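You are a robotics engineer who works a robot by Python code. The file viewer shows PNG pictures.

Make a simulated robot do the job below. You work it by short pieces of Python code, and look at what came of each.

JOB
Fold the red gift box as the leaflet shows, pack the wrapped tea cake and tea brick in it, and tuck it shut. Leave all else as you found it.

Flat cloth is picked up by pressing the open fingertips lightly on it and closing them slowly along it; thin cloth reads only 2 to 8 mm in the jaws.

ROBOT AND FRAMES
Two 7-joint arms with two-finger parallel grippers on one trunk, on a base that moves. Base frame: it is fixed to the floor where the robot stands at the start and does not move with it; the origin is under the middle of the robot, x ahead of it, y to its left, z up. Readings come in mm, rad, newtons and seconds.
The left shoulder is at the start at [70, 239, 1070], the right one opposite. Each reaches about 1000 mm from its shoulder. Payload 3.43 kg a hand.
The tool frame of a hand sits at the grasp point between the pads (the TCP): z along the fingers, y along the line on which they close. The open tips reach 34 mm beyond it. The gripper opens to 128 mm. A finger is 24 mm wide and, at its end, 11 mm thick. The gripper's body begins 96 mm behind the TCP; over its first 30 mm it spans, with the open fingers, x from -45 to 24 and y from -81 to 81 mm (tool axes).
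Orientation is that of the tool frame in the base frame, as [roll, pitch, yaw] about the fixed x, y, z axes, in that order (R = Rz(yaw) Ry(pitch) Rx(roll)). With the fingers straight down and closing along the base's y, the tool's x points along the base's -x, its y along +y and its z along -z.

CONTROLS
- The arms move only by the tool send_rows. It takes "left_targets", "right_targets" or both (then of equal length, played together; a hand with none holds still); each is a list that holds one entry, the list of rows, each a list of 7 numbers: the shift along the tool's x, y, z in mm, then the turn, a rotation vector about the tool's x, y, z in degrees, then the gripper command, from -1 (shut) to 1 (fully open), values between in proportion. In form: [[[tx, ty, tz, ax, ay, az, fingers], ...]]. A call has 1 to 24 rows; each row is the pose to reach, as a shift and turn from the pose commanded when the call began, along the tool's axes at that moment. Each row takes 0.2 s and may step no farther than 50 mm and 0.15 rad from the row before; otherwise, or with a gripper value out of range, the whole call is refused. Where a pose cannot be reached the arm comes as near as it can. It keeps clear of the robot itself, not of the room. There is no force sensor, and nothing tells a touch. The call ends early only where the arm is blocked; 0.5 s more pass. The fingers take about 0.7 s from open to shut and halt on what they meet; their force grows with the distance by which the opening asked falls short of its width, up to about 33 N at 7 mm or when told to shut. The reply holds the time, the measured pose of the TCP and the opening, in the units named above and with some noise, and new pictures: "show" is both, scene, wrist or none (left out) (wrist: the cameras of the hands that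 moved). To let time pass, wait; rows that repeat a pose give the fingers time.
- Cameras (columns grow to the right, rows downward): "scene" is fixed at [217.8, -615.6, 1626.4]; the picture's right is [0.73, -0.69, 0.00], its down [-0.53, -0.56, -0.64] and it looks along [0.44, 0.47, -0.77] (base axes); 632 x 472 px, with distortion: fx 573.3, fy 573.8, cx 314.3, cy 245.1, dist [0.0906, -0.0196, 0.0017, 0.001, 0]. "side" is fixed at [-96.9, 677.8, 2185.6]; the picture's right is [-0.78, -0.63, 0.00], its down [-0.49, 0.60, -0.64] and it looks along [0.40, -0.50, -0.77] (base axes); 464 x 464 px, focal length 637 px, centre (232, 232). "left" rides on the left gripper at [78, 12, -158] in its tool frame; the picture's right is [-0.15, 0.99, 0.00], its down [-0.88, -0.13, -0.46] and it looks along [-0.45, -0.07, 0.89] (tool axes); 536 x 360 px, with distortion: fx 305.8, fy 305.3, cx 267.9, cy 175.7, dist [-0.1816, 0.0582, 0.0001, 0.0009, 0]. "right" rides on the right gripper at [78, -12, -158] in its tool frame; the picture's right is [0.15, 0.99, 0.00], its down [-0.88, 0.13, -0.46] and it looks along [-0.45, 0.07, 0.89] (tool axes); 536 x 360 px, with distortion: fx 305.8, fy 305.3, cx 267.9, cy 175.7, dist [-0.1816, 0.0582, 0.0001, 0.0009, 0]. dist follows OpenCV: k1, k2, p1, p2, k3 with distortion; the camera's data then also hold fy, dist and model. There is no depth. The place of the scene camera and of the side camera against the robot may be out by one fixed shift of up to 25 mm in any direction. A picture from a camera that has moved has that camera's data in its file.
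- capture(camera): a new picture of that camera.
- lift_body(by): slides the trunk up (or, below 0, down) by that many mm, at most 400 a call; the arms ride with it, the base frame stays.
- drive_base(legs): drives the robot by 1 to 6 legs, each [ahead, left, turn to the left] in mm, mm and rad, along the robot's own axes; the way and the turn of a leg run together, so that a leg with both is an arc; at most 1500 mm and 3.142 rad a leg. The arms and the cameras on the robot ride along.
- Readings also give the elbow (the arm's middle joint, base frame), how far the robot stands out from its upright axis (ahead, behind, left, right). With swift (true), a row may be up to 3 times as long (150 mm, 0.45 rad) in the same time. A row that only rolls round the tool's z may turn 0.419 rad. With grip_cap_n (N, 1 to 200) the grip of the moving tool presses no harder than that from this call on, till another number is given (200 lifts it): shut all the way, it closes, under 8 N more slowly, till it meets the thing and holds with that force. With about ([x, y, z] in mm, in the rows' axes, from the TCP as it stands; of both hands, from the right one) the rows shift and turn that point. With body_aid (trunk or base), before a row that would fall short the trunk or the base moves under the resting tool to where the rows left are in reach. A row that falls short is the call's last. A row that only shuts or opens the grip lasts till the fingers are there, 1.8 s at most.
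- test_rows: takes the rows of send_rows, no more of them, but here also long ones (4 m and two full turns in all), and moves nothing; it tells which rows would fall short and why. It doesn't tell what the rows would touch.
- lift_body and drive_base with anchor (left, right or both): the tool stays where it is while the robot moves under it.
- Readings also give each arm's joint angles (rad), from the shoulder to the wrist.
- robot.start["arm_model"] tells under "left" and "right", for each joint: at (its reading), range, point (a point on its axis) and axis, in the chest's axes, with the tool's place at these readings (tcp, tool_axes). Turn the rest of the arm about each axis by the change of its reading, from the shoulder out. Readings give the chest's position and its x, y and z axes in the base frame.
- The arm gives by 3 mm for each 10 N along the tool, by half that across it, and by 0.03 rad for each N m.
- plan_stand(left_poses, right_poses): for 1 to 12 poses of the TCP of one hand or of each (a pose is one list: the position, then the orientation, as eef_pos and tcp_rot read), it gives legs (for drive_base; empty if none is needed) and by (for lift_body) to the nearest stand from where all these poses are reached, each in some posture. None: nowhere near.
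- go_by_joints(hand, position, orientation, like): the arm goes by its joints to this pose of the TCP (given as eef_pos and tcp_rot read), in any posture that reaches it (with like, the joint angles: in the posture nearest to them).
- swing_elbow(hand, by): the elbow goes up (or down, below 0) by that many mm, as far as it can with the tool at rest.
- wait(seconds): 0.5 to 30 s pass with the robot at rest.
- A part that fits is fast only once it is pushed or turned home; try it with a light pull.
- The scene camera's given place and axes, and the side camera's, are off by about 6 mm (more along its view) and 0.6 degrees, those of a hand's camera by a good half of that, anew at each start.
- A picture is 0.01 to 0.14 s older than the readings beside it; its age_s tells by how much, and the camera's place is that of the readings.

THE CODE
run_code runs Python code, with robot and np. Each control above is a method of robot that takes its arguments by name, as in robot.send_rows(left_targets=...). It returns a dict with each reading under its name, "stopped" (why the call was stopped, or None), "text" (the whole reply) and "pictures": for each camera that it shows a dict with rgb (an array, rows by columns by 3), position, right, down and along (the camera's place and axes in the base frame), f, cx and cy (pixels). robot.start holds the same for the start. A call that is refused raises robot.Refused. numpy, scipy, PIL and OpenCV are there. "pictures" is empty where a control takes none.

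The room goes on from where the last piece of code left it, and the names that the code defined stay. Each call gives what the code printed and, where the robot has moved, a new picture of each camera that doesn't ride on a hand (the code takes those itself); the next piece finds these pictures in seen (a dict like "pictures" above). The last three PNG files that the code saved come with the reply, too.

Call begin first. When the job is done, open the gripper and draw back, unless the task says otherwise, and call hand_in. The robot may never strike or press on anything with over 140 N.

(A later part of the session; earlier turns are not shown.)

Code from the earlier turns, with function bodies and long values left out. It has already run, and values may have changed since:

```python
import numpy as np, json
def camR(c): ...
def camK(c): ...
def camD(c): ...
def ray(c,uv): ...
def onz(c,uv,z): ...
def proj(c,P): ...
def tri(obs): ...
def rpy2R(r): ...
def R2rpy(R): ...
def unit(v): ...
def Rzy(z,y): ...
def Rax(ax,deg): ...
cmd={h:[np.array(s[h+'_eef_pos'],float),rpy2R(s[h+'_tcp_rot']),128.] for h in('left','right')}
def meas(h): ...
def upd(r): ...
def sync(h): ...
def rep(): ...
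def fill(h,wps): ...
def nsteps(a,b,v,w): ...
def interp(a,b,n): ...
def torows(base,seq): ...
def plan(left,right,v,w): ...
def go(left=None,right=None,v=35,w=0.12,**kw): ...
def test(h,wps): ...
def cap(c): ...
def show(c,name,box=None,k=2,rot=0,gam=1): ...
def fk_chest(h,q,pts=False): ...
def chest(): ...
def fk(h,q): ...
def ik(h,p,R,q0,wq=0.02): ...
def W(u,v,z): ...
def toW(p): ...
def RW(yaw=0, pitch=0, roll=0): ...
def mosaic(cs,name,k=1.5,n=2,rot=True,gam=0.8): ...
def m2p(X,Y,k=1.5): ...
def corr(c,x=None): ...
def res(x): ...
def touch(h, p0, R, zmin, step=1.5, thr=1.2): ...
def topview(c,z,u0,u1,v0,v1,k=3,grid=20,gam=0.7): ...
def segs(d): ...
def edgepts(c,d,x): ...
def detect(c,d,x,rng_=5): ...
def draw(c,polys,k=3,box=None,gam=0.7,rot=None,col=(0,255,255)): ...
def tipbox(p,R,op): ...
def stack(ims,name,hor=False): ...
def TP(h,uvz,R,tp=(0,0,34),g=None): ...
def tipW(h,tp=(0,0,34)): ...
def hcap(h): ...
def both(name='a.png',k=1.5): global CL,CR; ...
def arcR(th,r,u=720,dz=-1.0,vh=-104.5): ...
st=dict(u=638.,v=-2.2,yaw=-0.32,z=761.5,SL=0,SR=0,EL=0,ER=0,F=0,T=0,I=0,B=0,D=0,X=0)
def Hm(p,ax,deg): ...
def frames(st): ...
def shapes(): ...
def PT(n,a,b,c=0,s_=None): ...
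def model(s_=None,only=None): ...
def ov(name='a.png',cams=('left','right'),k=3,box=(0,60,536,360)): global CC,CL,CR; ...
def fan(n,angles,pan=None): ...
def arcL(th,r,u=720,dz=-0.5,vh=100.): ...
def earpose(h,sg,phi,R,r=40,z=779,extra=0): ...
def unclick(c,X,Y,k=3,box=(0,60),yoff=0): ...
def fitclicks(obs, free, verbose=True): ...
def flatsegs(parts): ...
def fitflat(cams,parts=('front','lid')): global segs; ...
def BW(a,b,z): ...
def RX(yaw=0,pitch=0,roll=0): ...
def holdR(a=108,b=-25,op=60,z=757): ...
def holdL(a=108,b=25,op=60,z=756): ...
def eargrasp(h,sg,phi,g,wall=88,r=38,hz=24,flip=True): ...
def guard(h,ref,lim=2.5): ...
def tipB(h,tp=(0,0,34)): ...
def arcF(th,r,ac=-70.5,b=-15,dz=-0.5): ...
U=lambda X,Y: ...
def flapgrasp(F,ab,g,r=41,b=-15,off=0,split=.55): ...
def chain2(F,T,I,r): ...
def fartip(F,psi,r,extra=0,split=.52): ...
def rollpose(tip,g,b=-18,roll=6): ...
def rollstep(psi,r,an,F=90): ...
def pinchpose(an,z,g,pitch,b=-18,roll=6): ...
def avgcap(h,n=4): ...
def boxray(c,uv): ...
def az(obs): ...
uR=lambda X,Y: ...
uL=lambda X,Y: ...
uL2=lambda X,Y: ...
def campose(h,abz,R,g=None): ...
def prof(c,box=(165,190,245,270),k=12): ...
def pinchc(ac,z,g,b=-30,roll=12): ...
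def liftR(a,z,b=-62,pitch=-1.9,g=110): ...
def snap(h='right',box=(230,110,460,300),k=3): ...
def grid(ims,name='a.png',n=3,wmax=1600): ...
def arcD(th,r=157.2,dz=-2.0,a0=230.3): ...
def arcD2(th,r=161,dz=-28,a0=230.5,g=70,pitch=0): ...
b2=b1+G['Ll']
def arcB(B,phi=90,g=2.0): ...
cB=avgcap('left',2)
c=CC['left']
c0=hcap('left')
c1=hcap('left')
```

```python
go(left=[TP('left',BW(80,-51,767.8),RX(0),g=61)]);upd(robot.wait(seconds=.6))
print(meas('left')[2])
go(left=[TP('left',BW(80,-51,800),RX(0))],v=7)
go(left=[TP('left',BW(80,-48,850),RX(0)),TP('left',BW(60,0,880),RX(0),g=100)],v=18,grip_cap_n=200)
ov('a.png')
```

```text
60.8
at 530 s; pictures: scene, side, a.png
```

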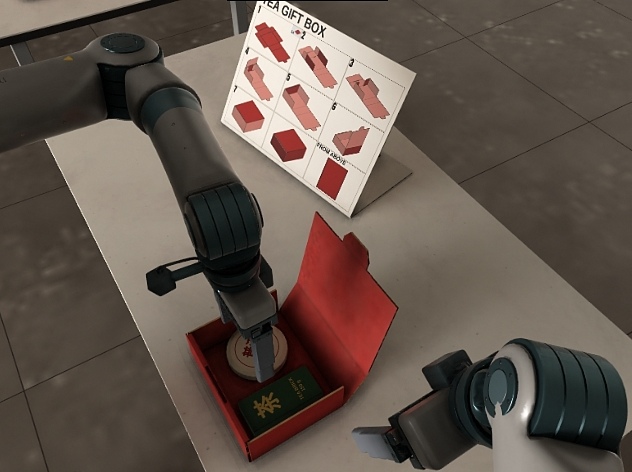

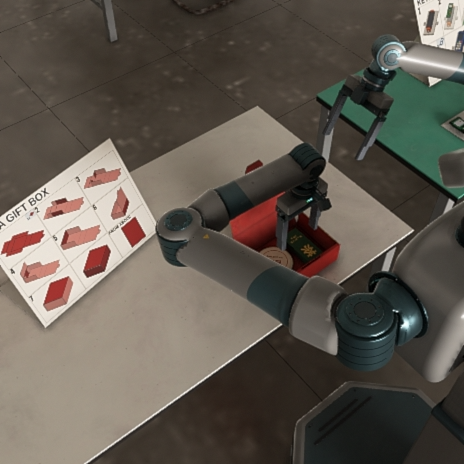

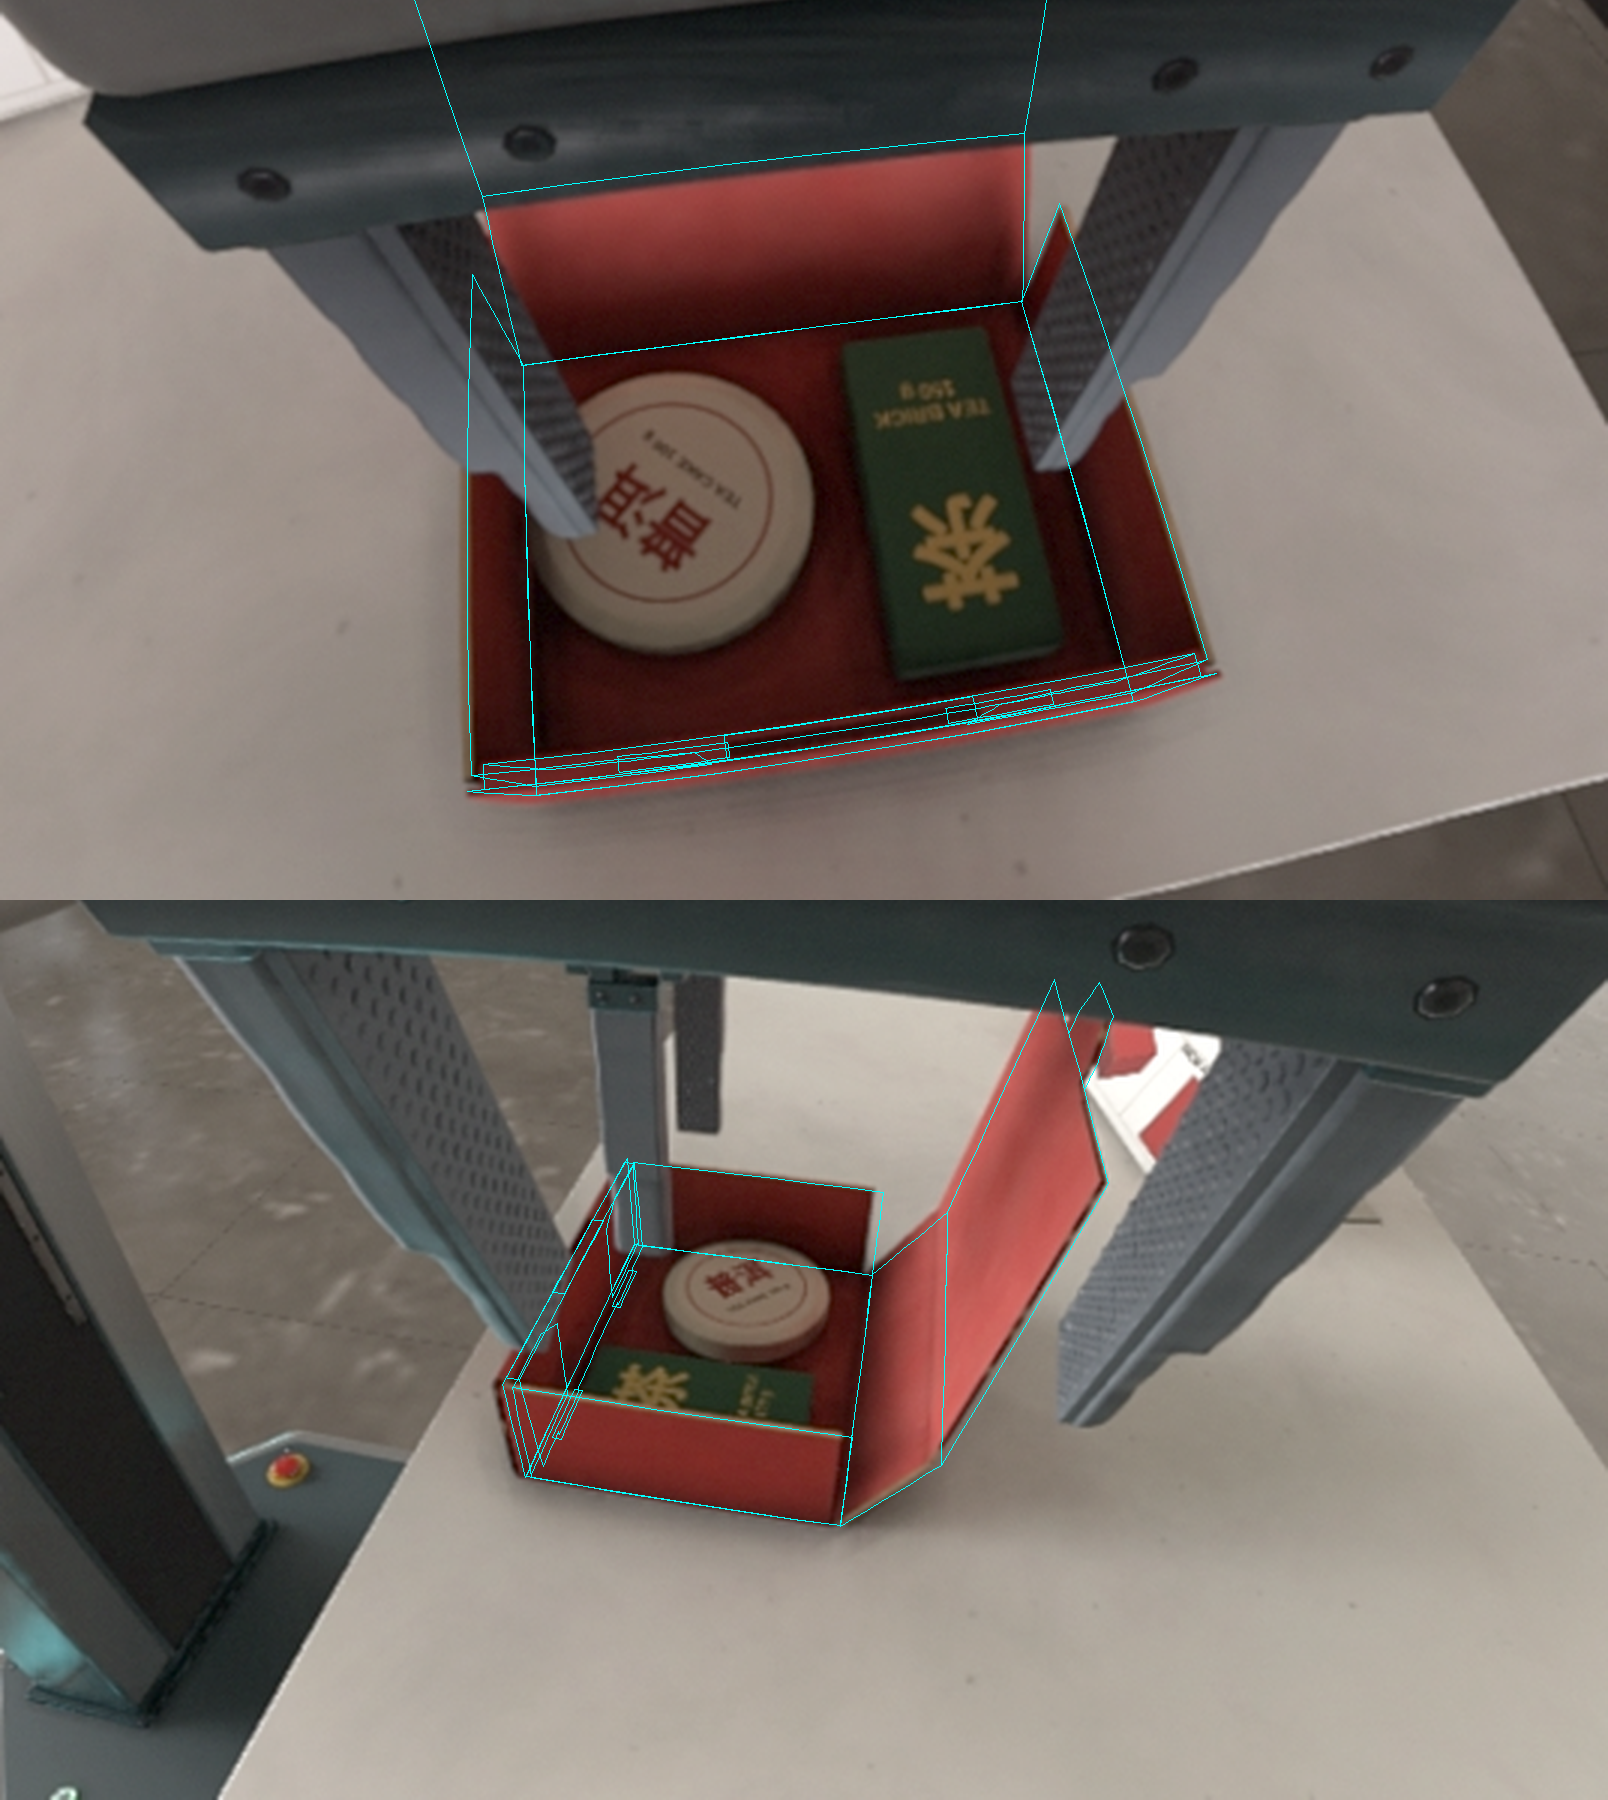

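```python
go(left=[TP('left',BW(40,120,930),RX(-45),g=100),TP('left',BW(60,230,960),RX(-90,0,-25),g=100)],v=30)
def Rlid(phi):
    M=frames(st)['base'][:3,:3];x=M@np.array([np.cos(np.radians(phi)),0,np.sin(np.radians(phi))]);z=M@np.array([0,1.,0])
    return np.c_[x,np.cross(z,x),z]
HA,HZ=162.5,761.5
def lidp(B,phi,g=None,b=-82,r=143,da=0,dz=0):
    a=HA+70*np.cos(np.radians(B))+r*np.cos(np.radians(phi))+da;z=HZ+70*np.sin(np.radians(B))+r*np.sin(np.radians(phi))+dz
    return TP('right',BW(a,b,z),Rlid(phi),g=g)
way=[TP('right',BW(130,-210,1000),RX(45,0,40),g=60),TP('right',BW(130,-190,990),RX(0,0,60)),TP('right',BW(150,-170,980),Rlid(170)),TP('right',BW(190,-170,970),Rlid(125)),lidp(54,78,b=-160)]
test('right',way)
test('right',way+[lidp(54,78),lidp(20,100),lidp(20,146),lidp(90,160),lidp(90,174)])
```

```text
right hand would fall short: row 5 (row 5: joint 7 at its end (1 is at the shoulder); short by 8.0 mm and 0.96 rad; another posture of the arm reaches the last pose; with body_aid the robot looks for a place from which the rows are in reach)
right hand would fall short: row 5, 6, 7 (row 5: joint 7 at its end (1 is at the shoulder); short by 8.0 mm and 0.96 rad; another posture of the arm reaches the last pose; with body_aid the robot looks for a place from which the rows are in reach)
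at 534 s; pictures: scene, side
```

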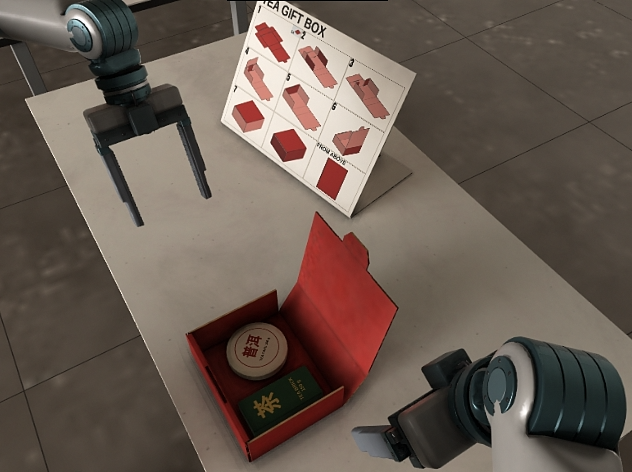

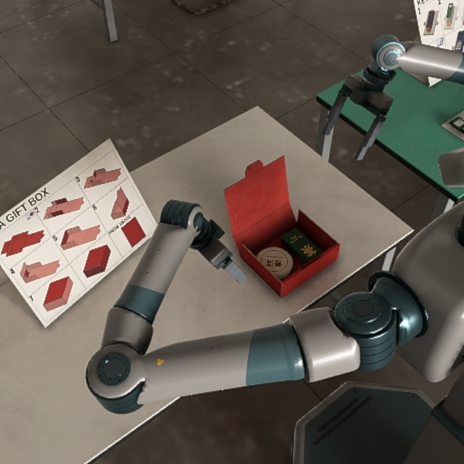

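```python
am=robot.start['arm_model']
print([ (np.round(j['range'],2).tolist()) for j in am['right']['joints']] if 'joints' in am['right'] else am['right'])
rep()
def Rlid2(phi): return Rlid(phi)@np.diag([-1,-1,1.])
def lidp2(B,phi,g=None,b=-82,r=143,da=0,dz=0):
    a=HA+70*np.cos(np.radians(B))+r*np.cos(np.radians(phi))+da;z=HZ+70*np.sin(np.radians(B))+r*np.sin(np.radians(phi))+dz
    return TP('right',BW(a,b,z),Rlid2(phi),g=g)
way2=[TP('right',BW(200,-200,980),RX(90,0,60),g=60),lidp2(54,78,b=-160)]
test('right',way2+[lidp2(54,78),lidp2(20,100),lidp2(20,146),lidp2(90,160),lidp2(90,174)])
```

```text
{'at': [1.13359, 1.9134, -0.65258, 2.32844, -1.11073, 1.8216, -2.60072], 'range': [[-1.15192, 2.96706], [-0.40143, 2.56563], [-2.56563, 2.56563], [0.03491, 2.51327], [-2.86234, 2.86234], [-2.00713, 2.00713], [-3.00197, 3.00197]], 'point': [[67.0, -161.5, 0.8], [67.0, -237.7, 0.9], [27.8, -358.7, 19.3], [-35.7, -647.7, 77.8], [65.5, -620.8, 119.0], [255.3, -506.5, 176.4], [255.6, -506.6, 121.4]], 'axis': [[0.0, -1.0, 0.0016], [-0.4209, -0.0015, -0.9071], [-0.3047, -0.9417, 0.1429], [-0.4232, 0.2683, 0.8654], [0.8292, 0.4995, 0.2507], [-0.515, 0.8572, -0.0046], [0.0046, -0.0026, -1.0]], 'slides': [False, False, False, False, False, False, False], 'tcp': [256.4, -507.1, -59.6], 'tool_axes': [[-1.0, 0.0, -0.0046], [0.0, 1.0, -0.0026], [0.0046, -0.0026, -1.0]]}
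left p [490.6  -7.5 990.9] err [-0.76  1.4  -1.21] rot err deg [ 0.09 -0.21 -0.16] open 99.8 q [1.328, 1.126, -1.244, 2.199, 1.759, -1.335, -0.525] elb [373.2, 399.2, 1158.1]
right p [ 480.3 -504.  1030.4] err [2.04 1.68 0.59] rot err deg [-0.1   0.16 -0.04] open 110.3 q [1.426, 0.99, -1.239, 1.883, 1.831, -1.454, -0.675] elb [175.3, -778.0, 1174.6]
every row is in reach
at 534 s; pictures: scene, side
```

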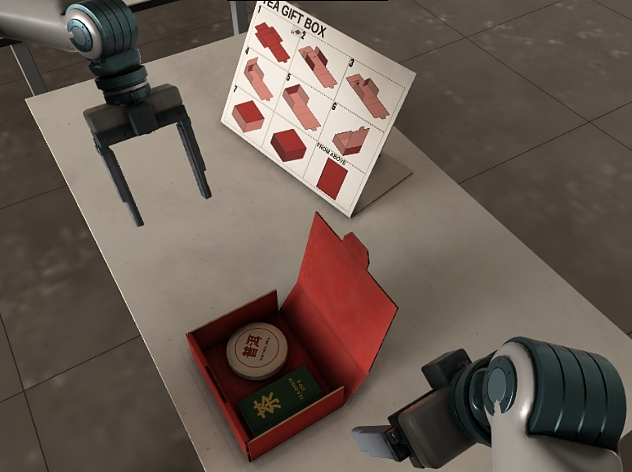

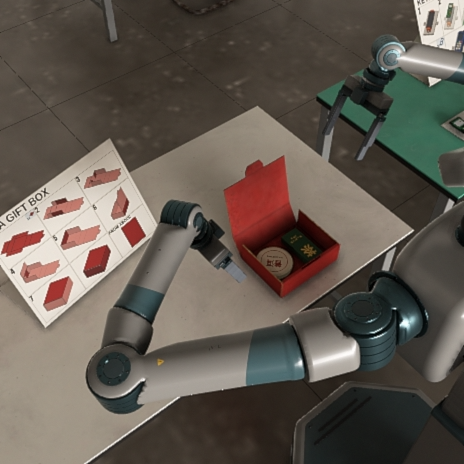

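```python
lidp=lidp2;Rl=Rlid2
go(right=[TP('right',BW(200,-200,980),RX(90,0,60),g=50),lidp(53.6,77.4,b=-150),lidp(53.6,77.4,b=-120)],v=20,w=0.09)
rep()
ov('a.png')
```

```text
left p [490.3  -6.4 991.6] err [-1.06  2.5  -0.51] rot err deg [ 0.09 -0.21 -0.16] open 99.8 q [1.365, 1.131, -1.281, 2.201, 1.772, -1.325, -0.527] elb [377.5, 398.1, 1161.9]
right p [ 579.8 -432.5  956.4] err [-0.55  2.41  0.  ] rot err deg [-0.12  0.13  0.05] open 50.5 q [0.757, 0.681, -0.742, 1.33, 2.478, -1.206, -1.292] elb [190.5, -691.5, 957.5]
at 538 s; pictures: scene, side, a.png
```

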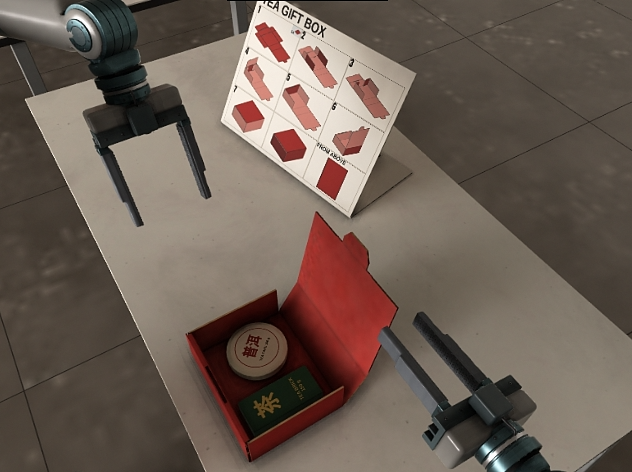

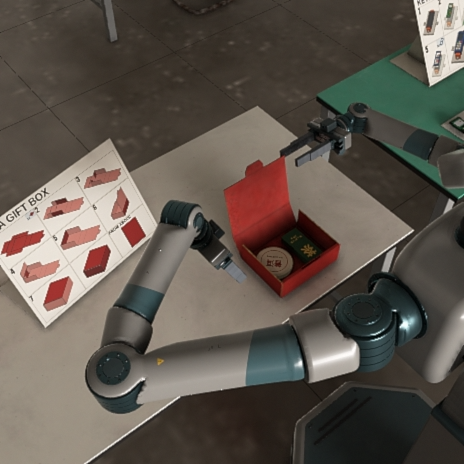

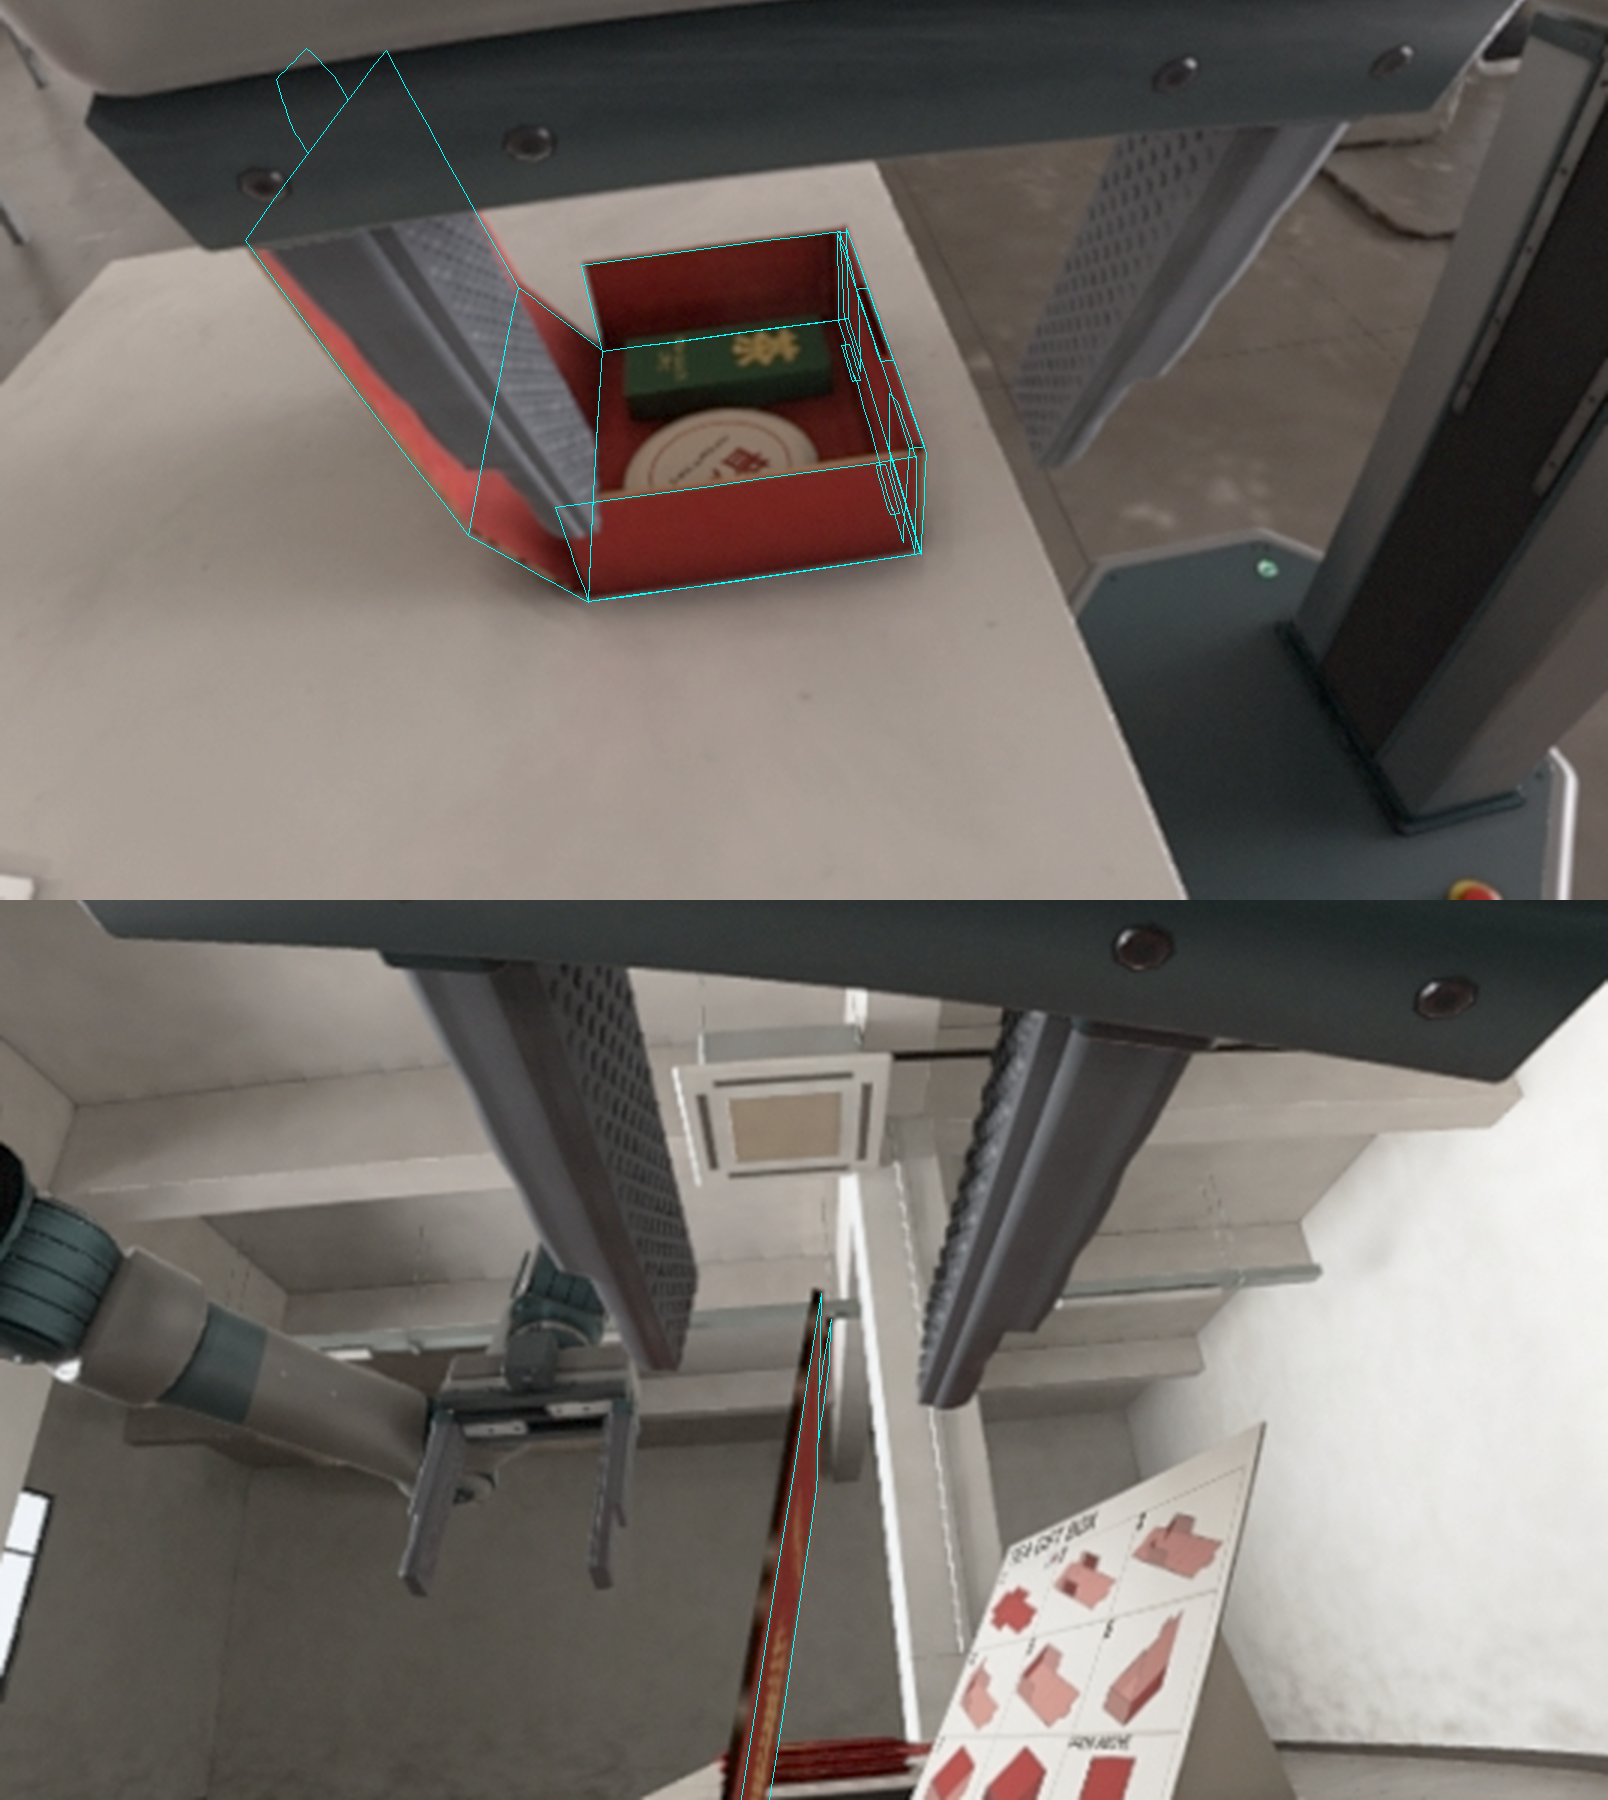

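```python
c=seen['side'];print('green table corner',onz(c,(317,97),760), onz(c,(440,210),760))
go(right=[lidp(53.6,77.4,b=-84,g=30)],v=12)
go(right=[lidp(53.6,77.4,b=-84,g=8,da=-0.7)],v=12)
go(right=[lidp(53.6,77.4,b=-84,g=0,da=-0.7)],grip_cap_n=25);upd(robot.wait(seconds=.7))
print(tipB('right'),meas('right')[2],meas('right')[0]-cmd['right'][0])
go(right=[lidp(53.6,p,b=-84,da=-0.7) for p in (80,83,86,88,90)],v=8)
st['D']=90-53.6
go(left=[TP('left',BW(150,150,1050),RX(-90),g=80),TP('left',BW(190,0,1030),RX(-90),g=80)],v=25)
rep()
ov('a.png')
```

```text
green table corner [ 810.42 -912.87  760.  ] [ 222.57 -701.98  760.  ]
[233.35 -83.19 957.23] 1.6 [-1.02  1.05 -0.3 ]
left p [ 568.1 -274.3 1065.5] err [0.13 0.58 0.2 ] rot err deg [-0.23  0.01 -0.19] open 80.0 q [1.709, 0.248, -1.475, 1.557, 1.7, -1.693, -0.248] elb [516.8, 62.7, 1252.6]
right p [ 556.7 -394.3  960. ] err [ 0.1  -1.21  0.16] rot err deg [ 0.27  0.02 -0.19] open 1.6 q [0.677, 0.682, -0.703, 1.506, 2.416, -1.089, -1.44] elb [174.4, -689.1, 942.0]
at 547 s; pictures: scene, side, a.png
```

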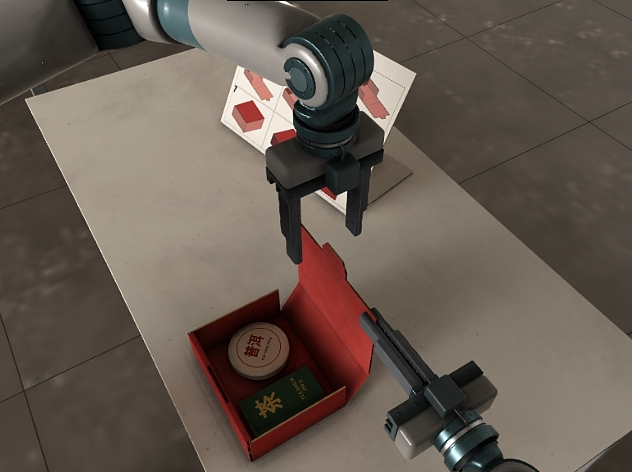

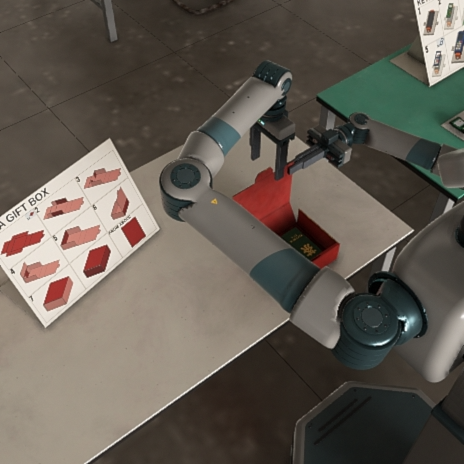

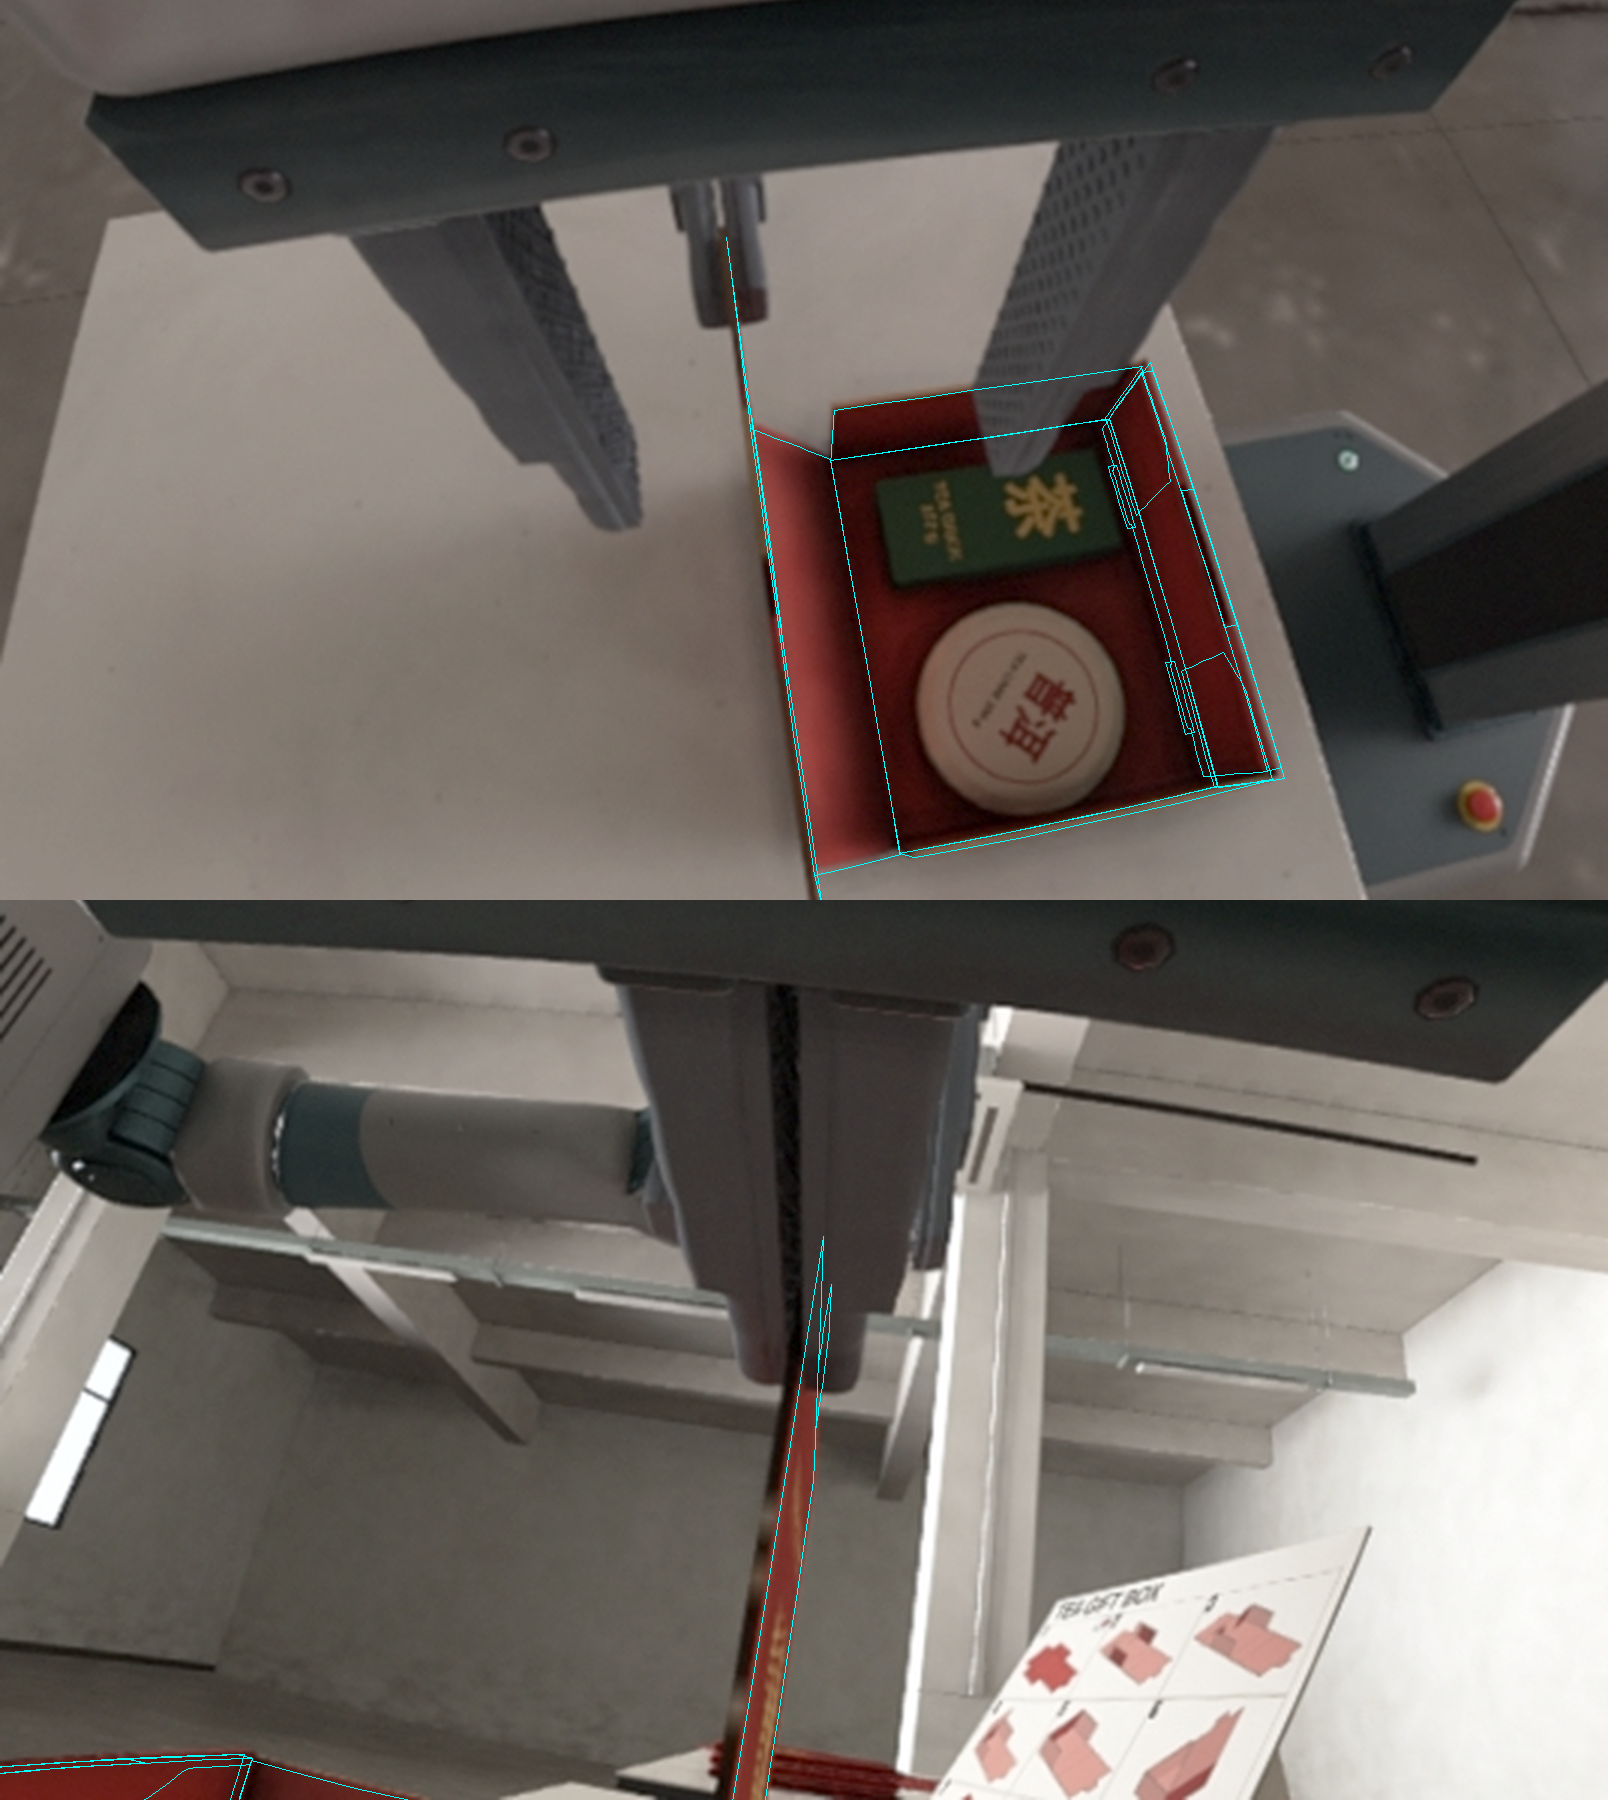

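```python
TC=np.array([204.3,978.0])
def tabpush(th,g=80,off=0):
    t=np.radians(th);e=np.array([np.cos(t),np.sin(t)]);n=np.array([np.sin(t),-np.cos(t)])
    if th<=180: P=TC+(19+(th-90)/90*7.5)*e+(1.5+off)*n
    else: P=TC+(15.5+min(th-180,35)/35*4)*e+(1.5+off)*n-[11,0]
    return TP('left',BW(P[0],0,P[1]),RX(-90),(0,g/2,34),g)
def leftp(da,dz,g=80,b=0): return TP('left',BW(TC[0]+da,b,TC[1]+dz),RX(-90),(0,g/2,34),g)
go(left=[leftp(10,50),leftp(10,19)],v=12)
refR=meas('right')[0].copy()
ims=[]
def snap2():
    ims.append(draw(hcap('left'),model(only=('D','X')),k=4,box=(160,130,320,290)));ims.append(draw(hcap('right'),model(only=('D','X')),k=4,box=(170,140,330,300)))
snap2()
for ths in (range(90,136,9),range(144,181,9)):
    go(left=[tabpush(t) for t in ths],v=4);guard('right',refR,3)
    st['X']=ths[-1]-90;print(ths[-1],tipB('left',(0,40,34)),meas('left')[0]-cmd['left'][0]);snap2()
grid([ims[0],ims[2],ims[4],ims[1],ims[3],ims[5]],'a.png')
```

```text
135 [190.07  -0.39 995.94] [ 0.57 -0.55  0.65]
180 [177.5   -0.48 980.24] [-0.5  -0.32  0.6 ]
at 553 s; pictures: scene, side, a.png
```

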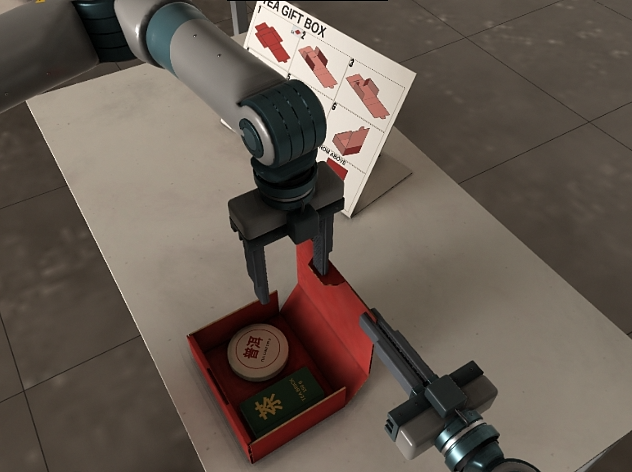

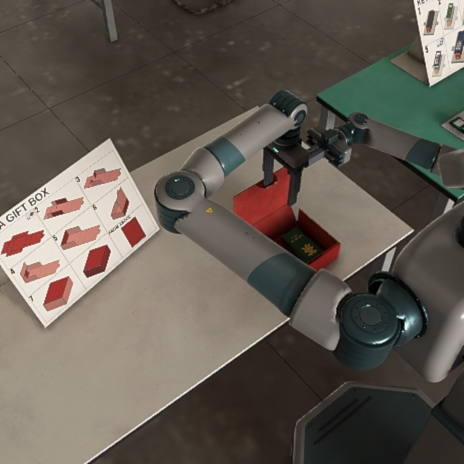

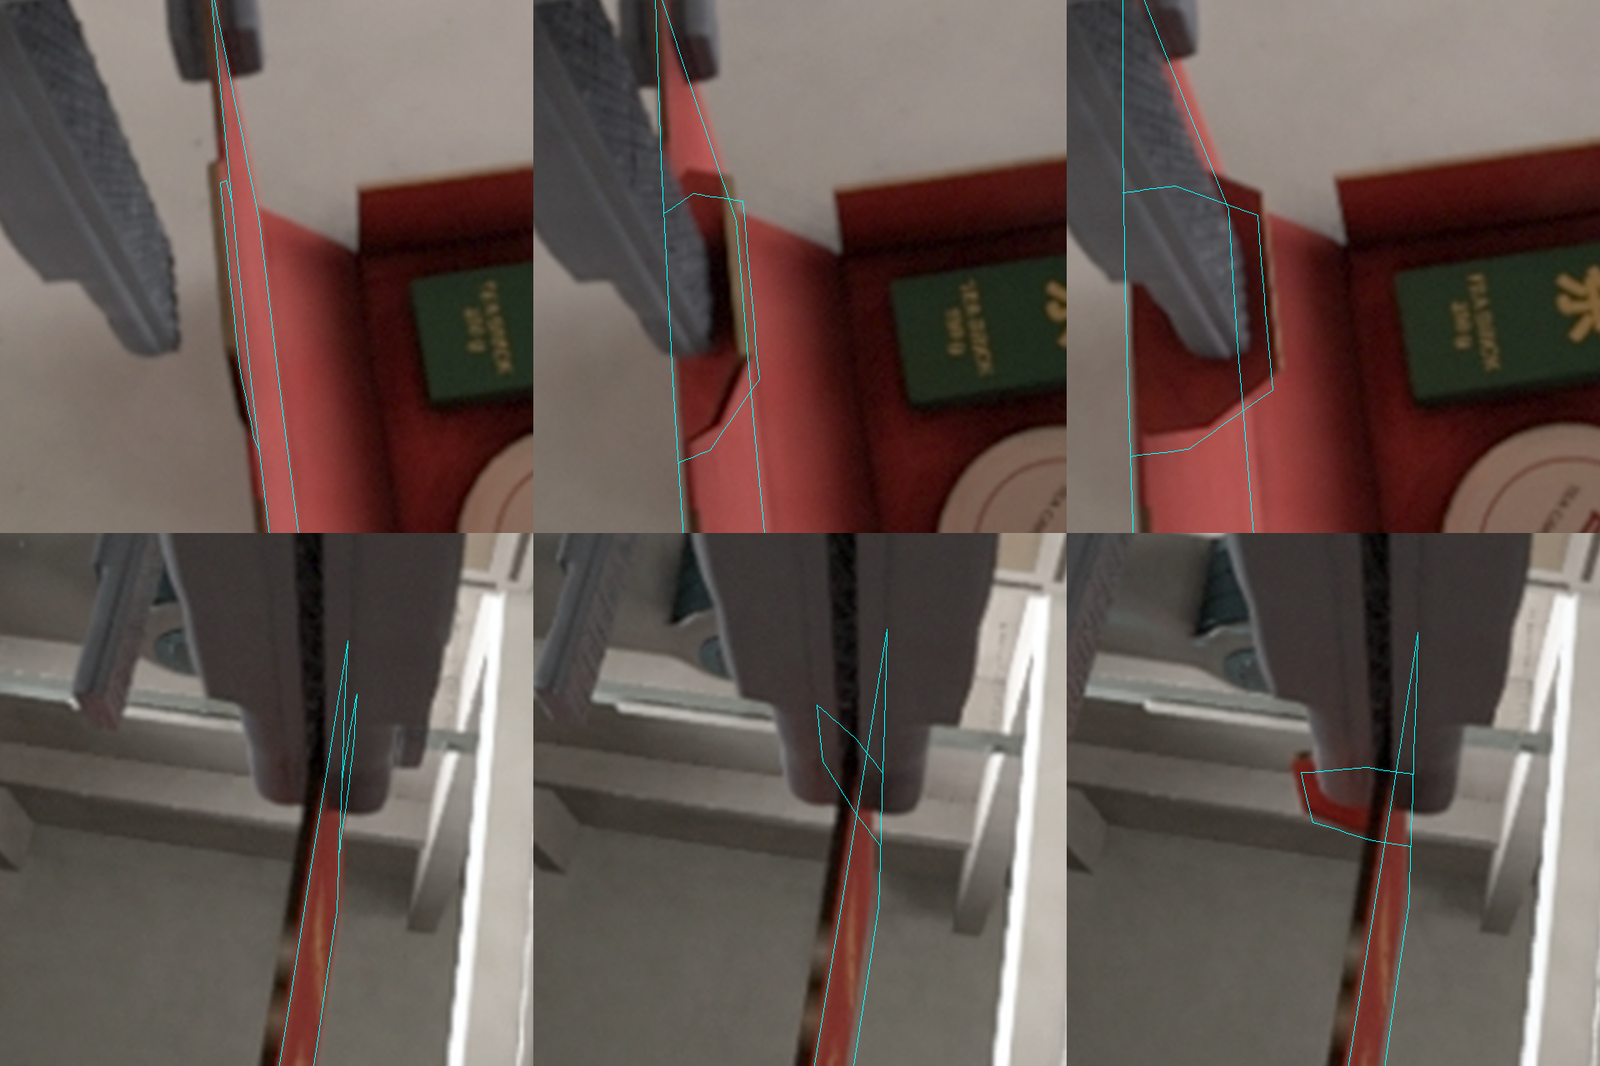

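```python
ims=[]
for ths in ([186,192,198],[204,210,216]):
    go(left=[tabpush(t) for t in ths],v=3);guard('right',refR,3)
    st['X']=ths[-1]-90;print(ths[-1],tipB('left',(0,40,34)),meas('left')[0]-cmd['left'][0]);snap2()
go(left=[tabpush(t) for t in (205,195,185,180)]+[leftp(-26,12)],v=4)
st['X']=88;snap2()
grid([ims[0],ims[2],ims[4],ims[1],ims[3],ims[5]],'a.png')
```

```text
198 [175.62   0.03 975.02] [-0.68  0.24  0.8 ]
216 [176.13   0.04 968.82] [-0.67  0.24  0.85]
at 556 s; pictures: scene, side, a.png
```

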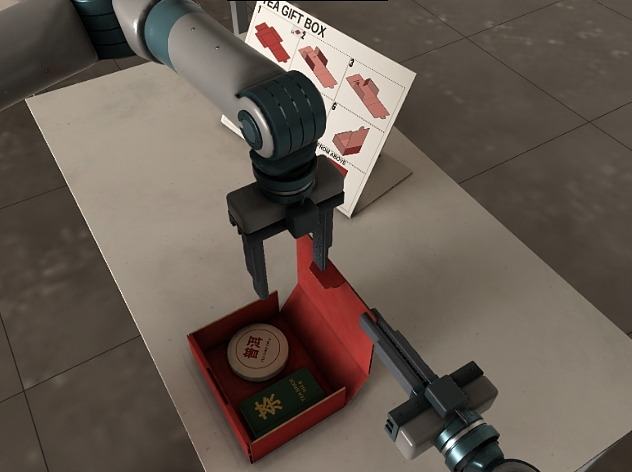

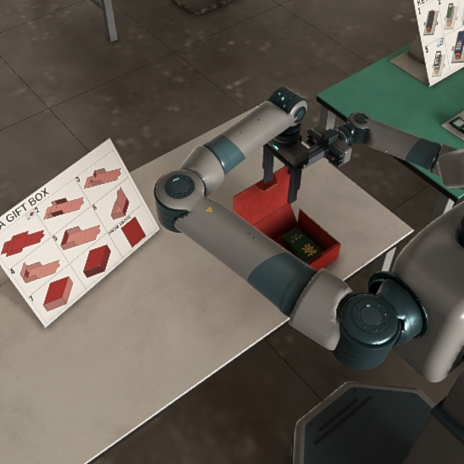

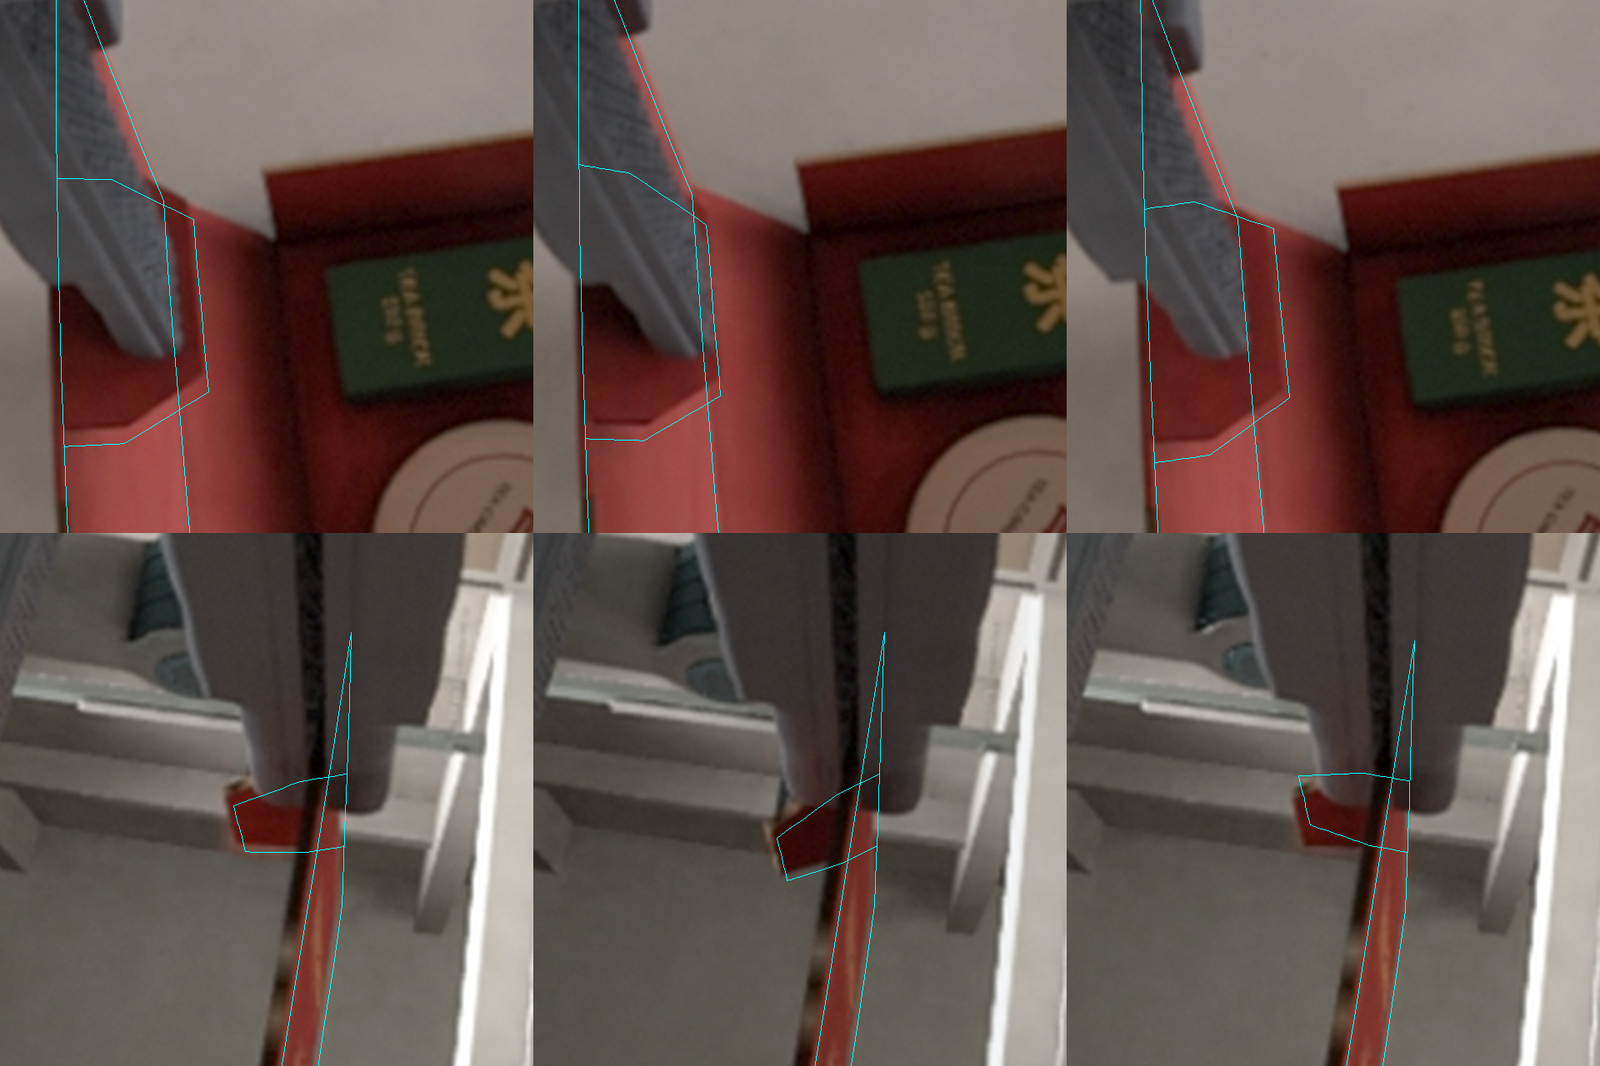

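```python
Rv=RX(-90,0,-60)
go(left=[leftp(-26,60),TP('left',BW(150,140,1030),RX(-90,0,-30),g=100),campose('left',(190,330,975),Rv,100)],v=20)
c=avgcap('left',4);cT=c
print(np.round(proj(corr(c),PT('D',b2,0)),1))
stack([draw(c,model(only=('D','X')),k=3,box=(0,60,536,360)),draw(c,[],k=10,box=(210,130,340,220))],'a.png')
```

```text
[[300.  189.4]]
at 560 s; pictures: scene, side, a.png
```

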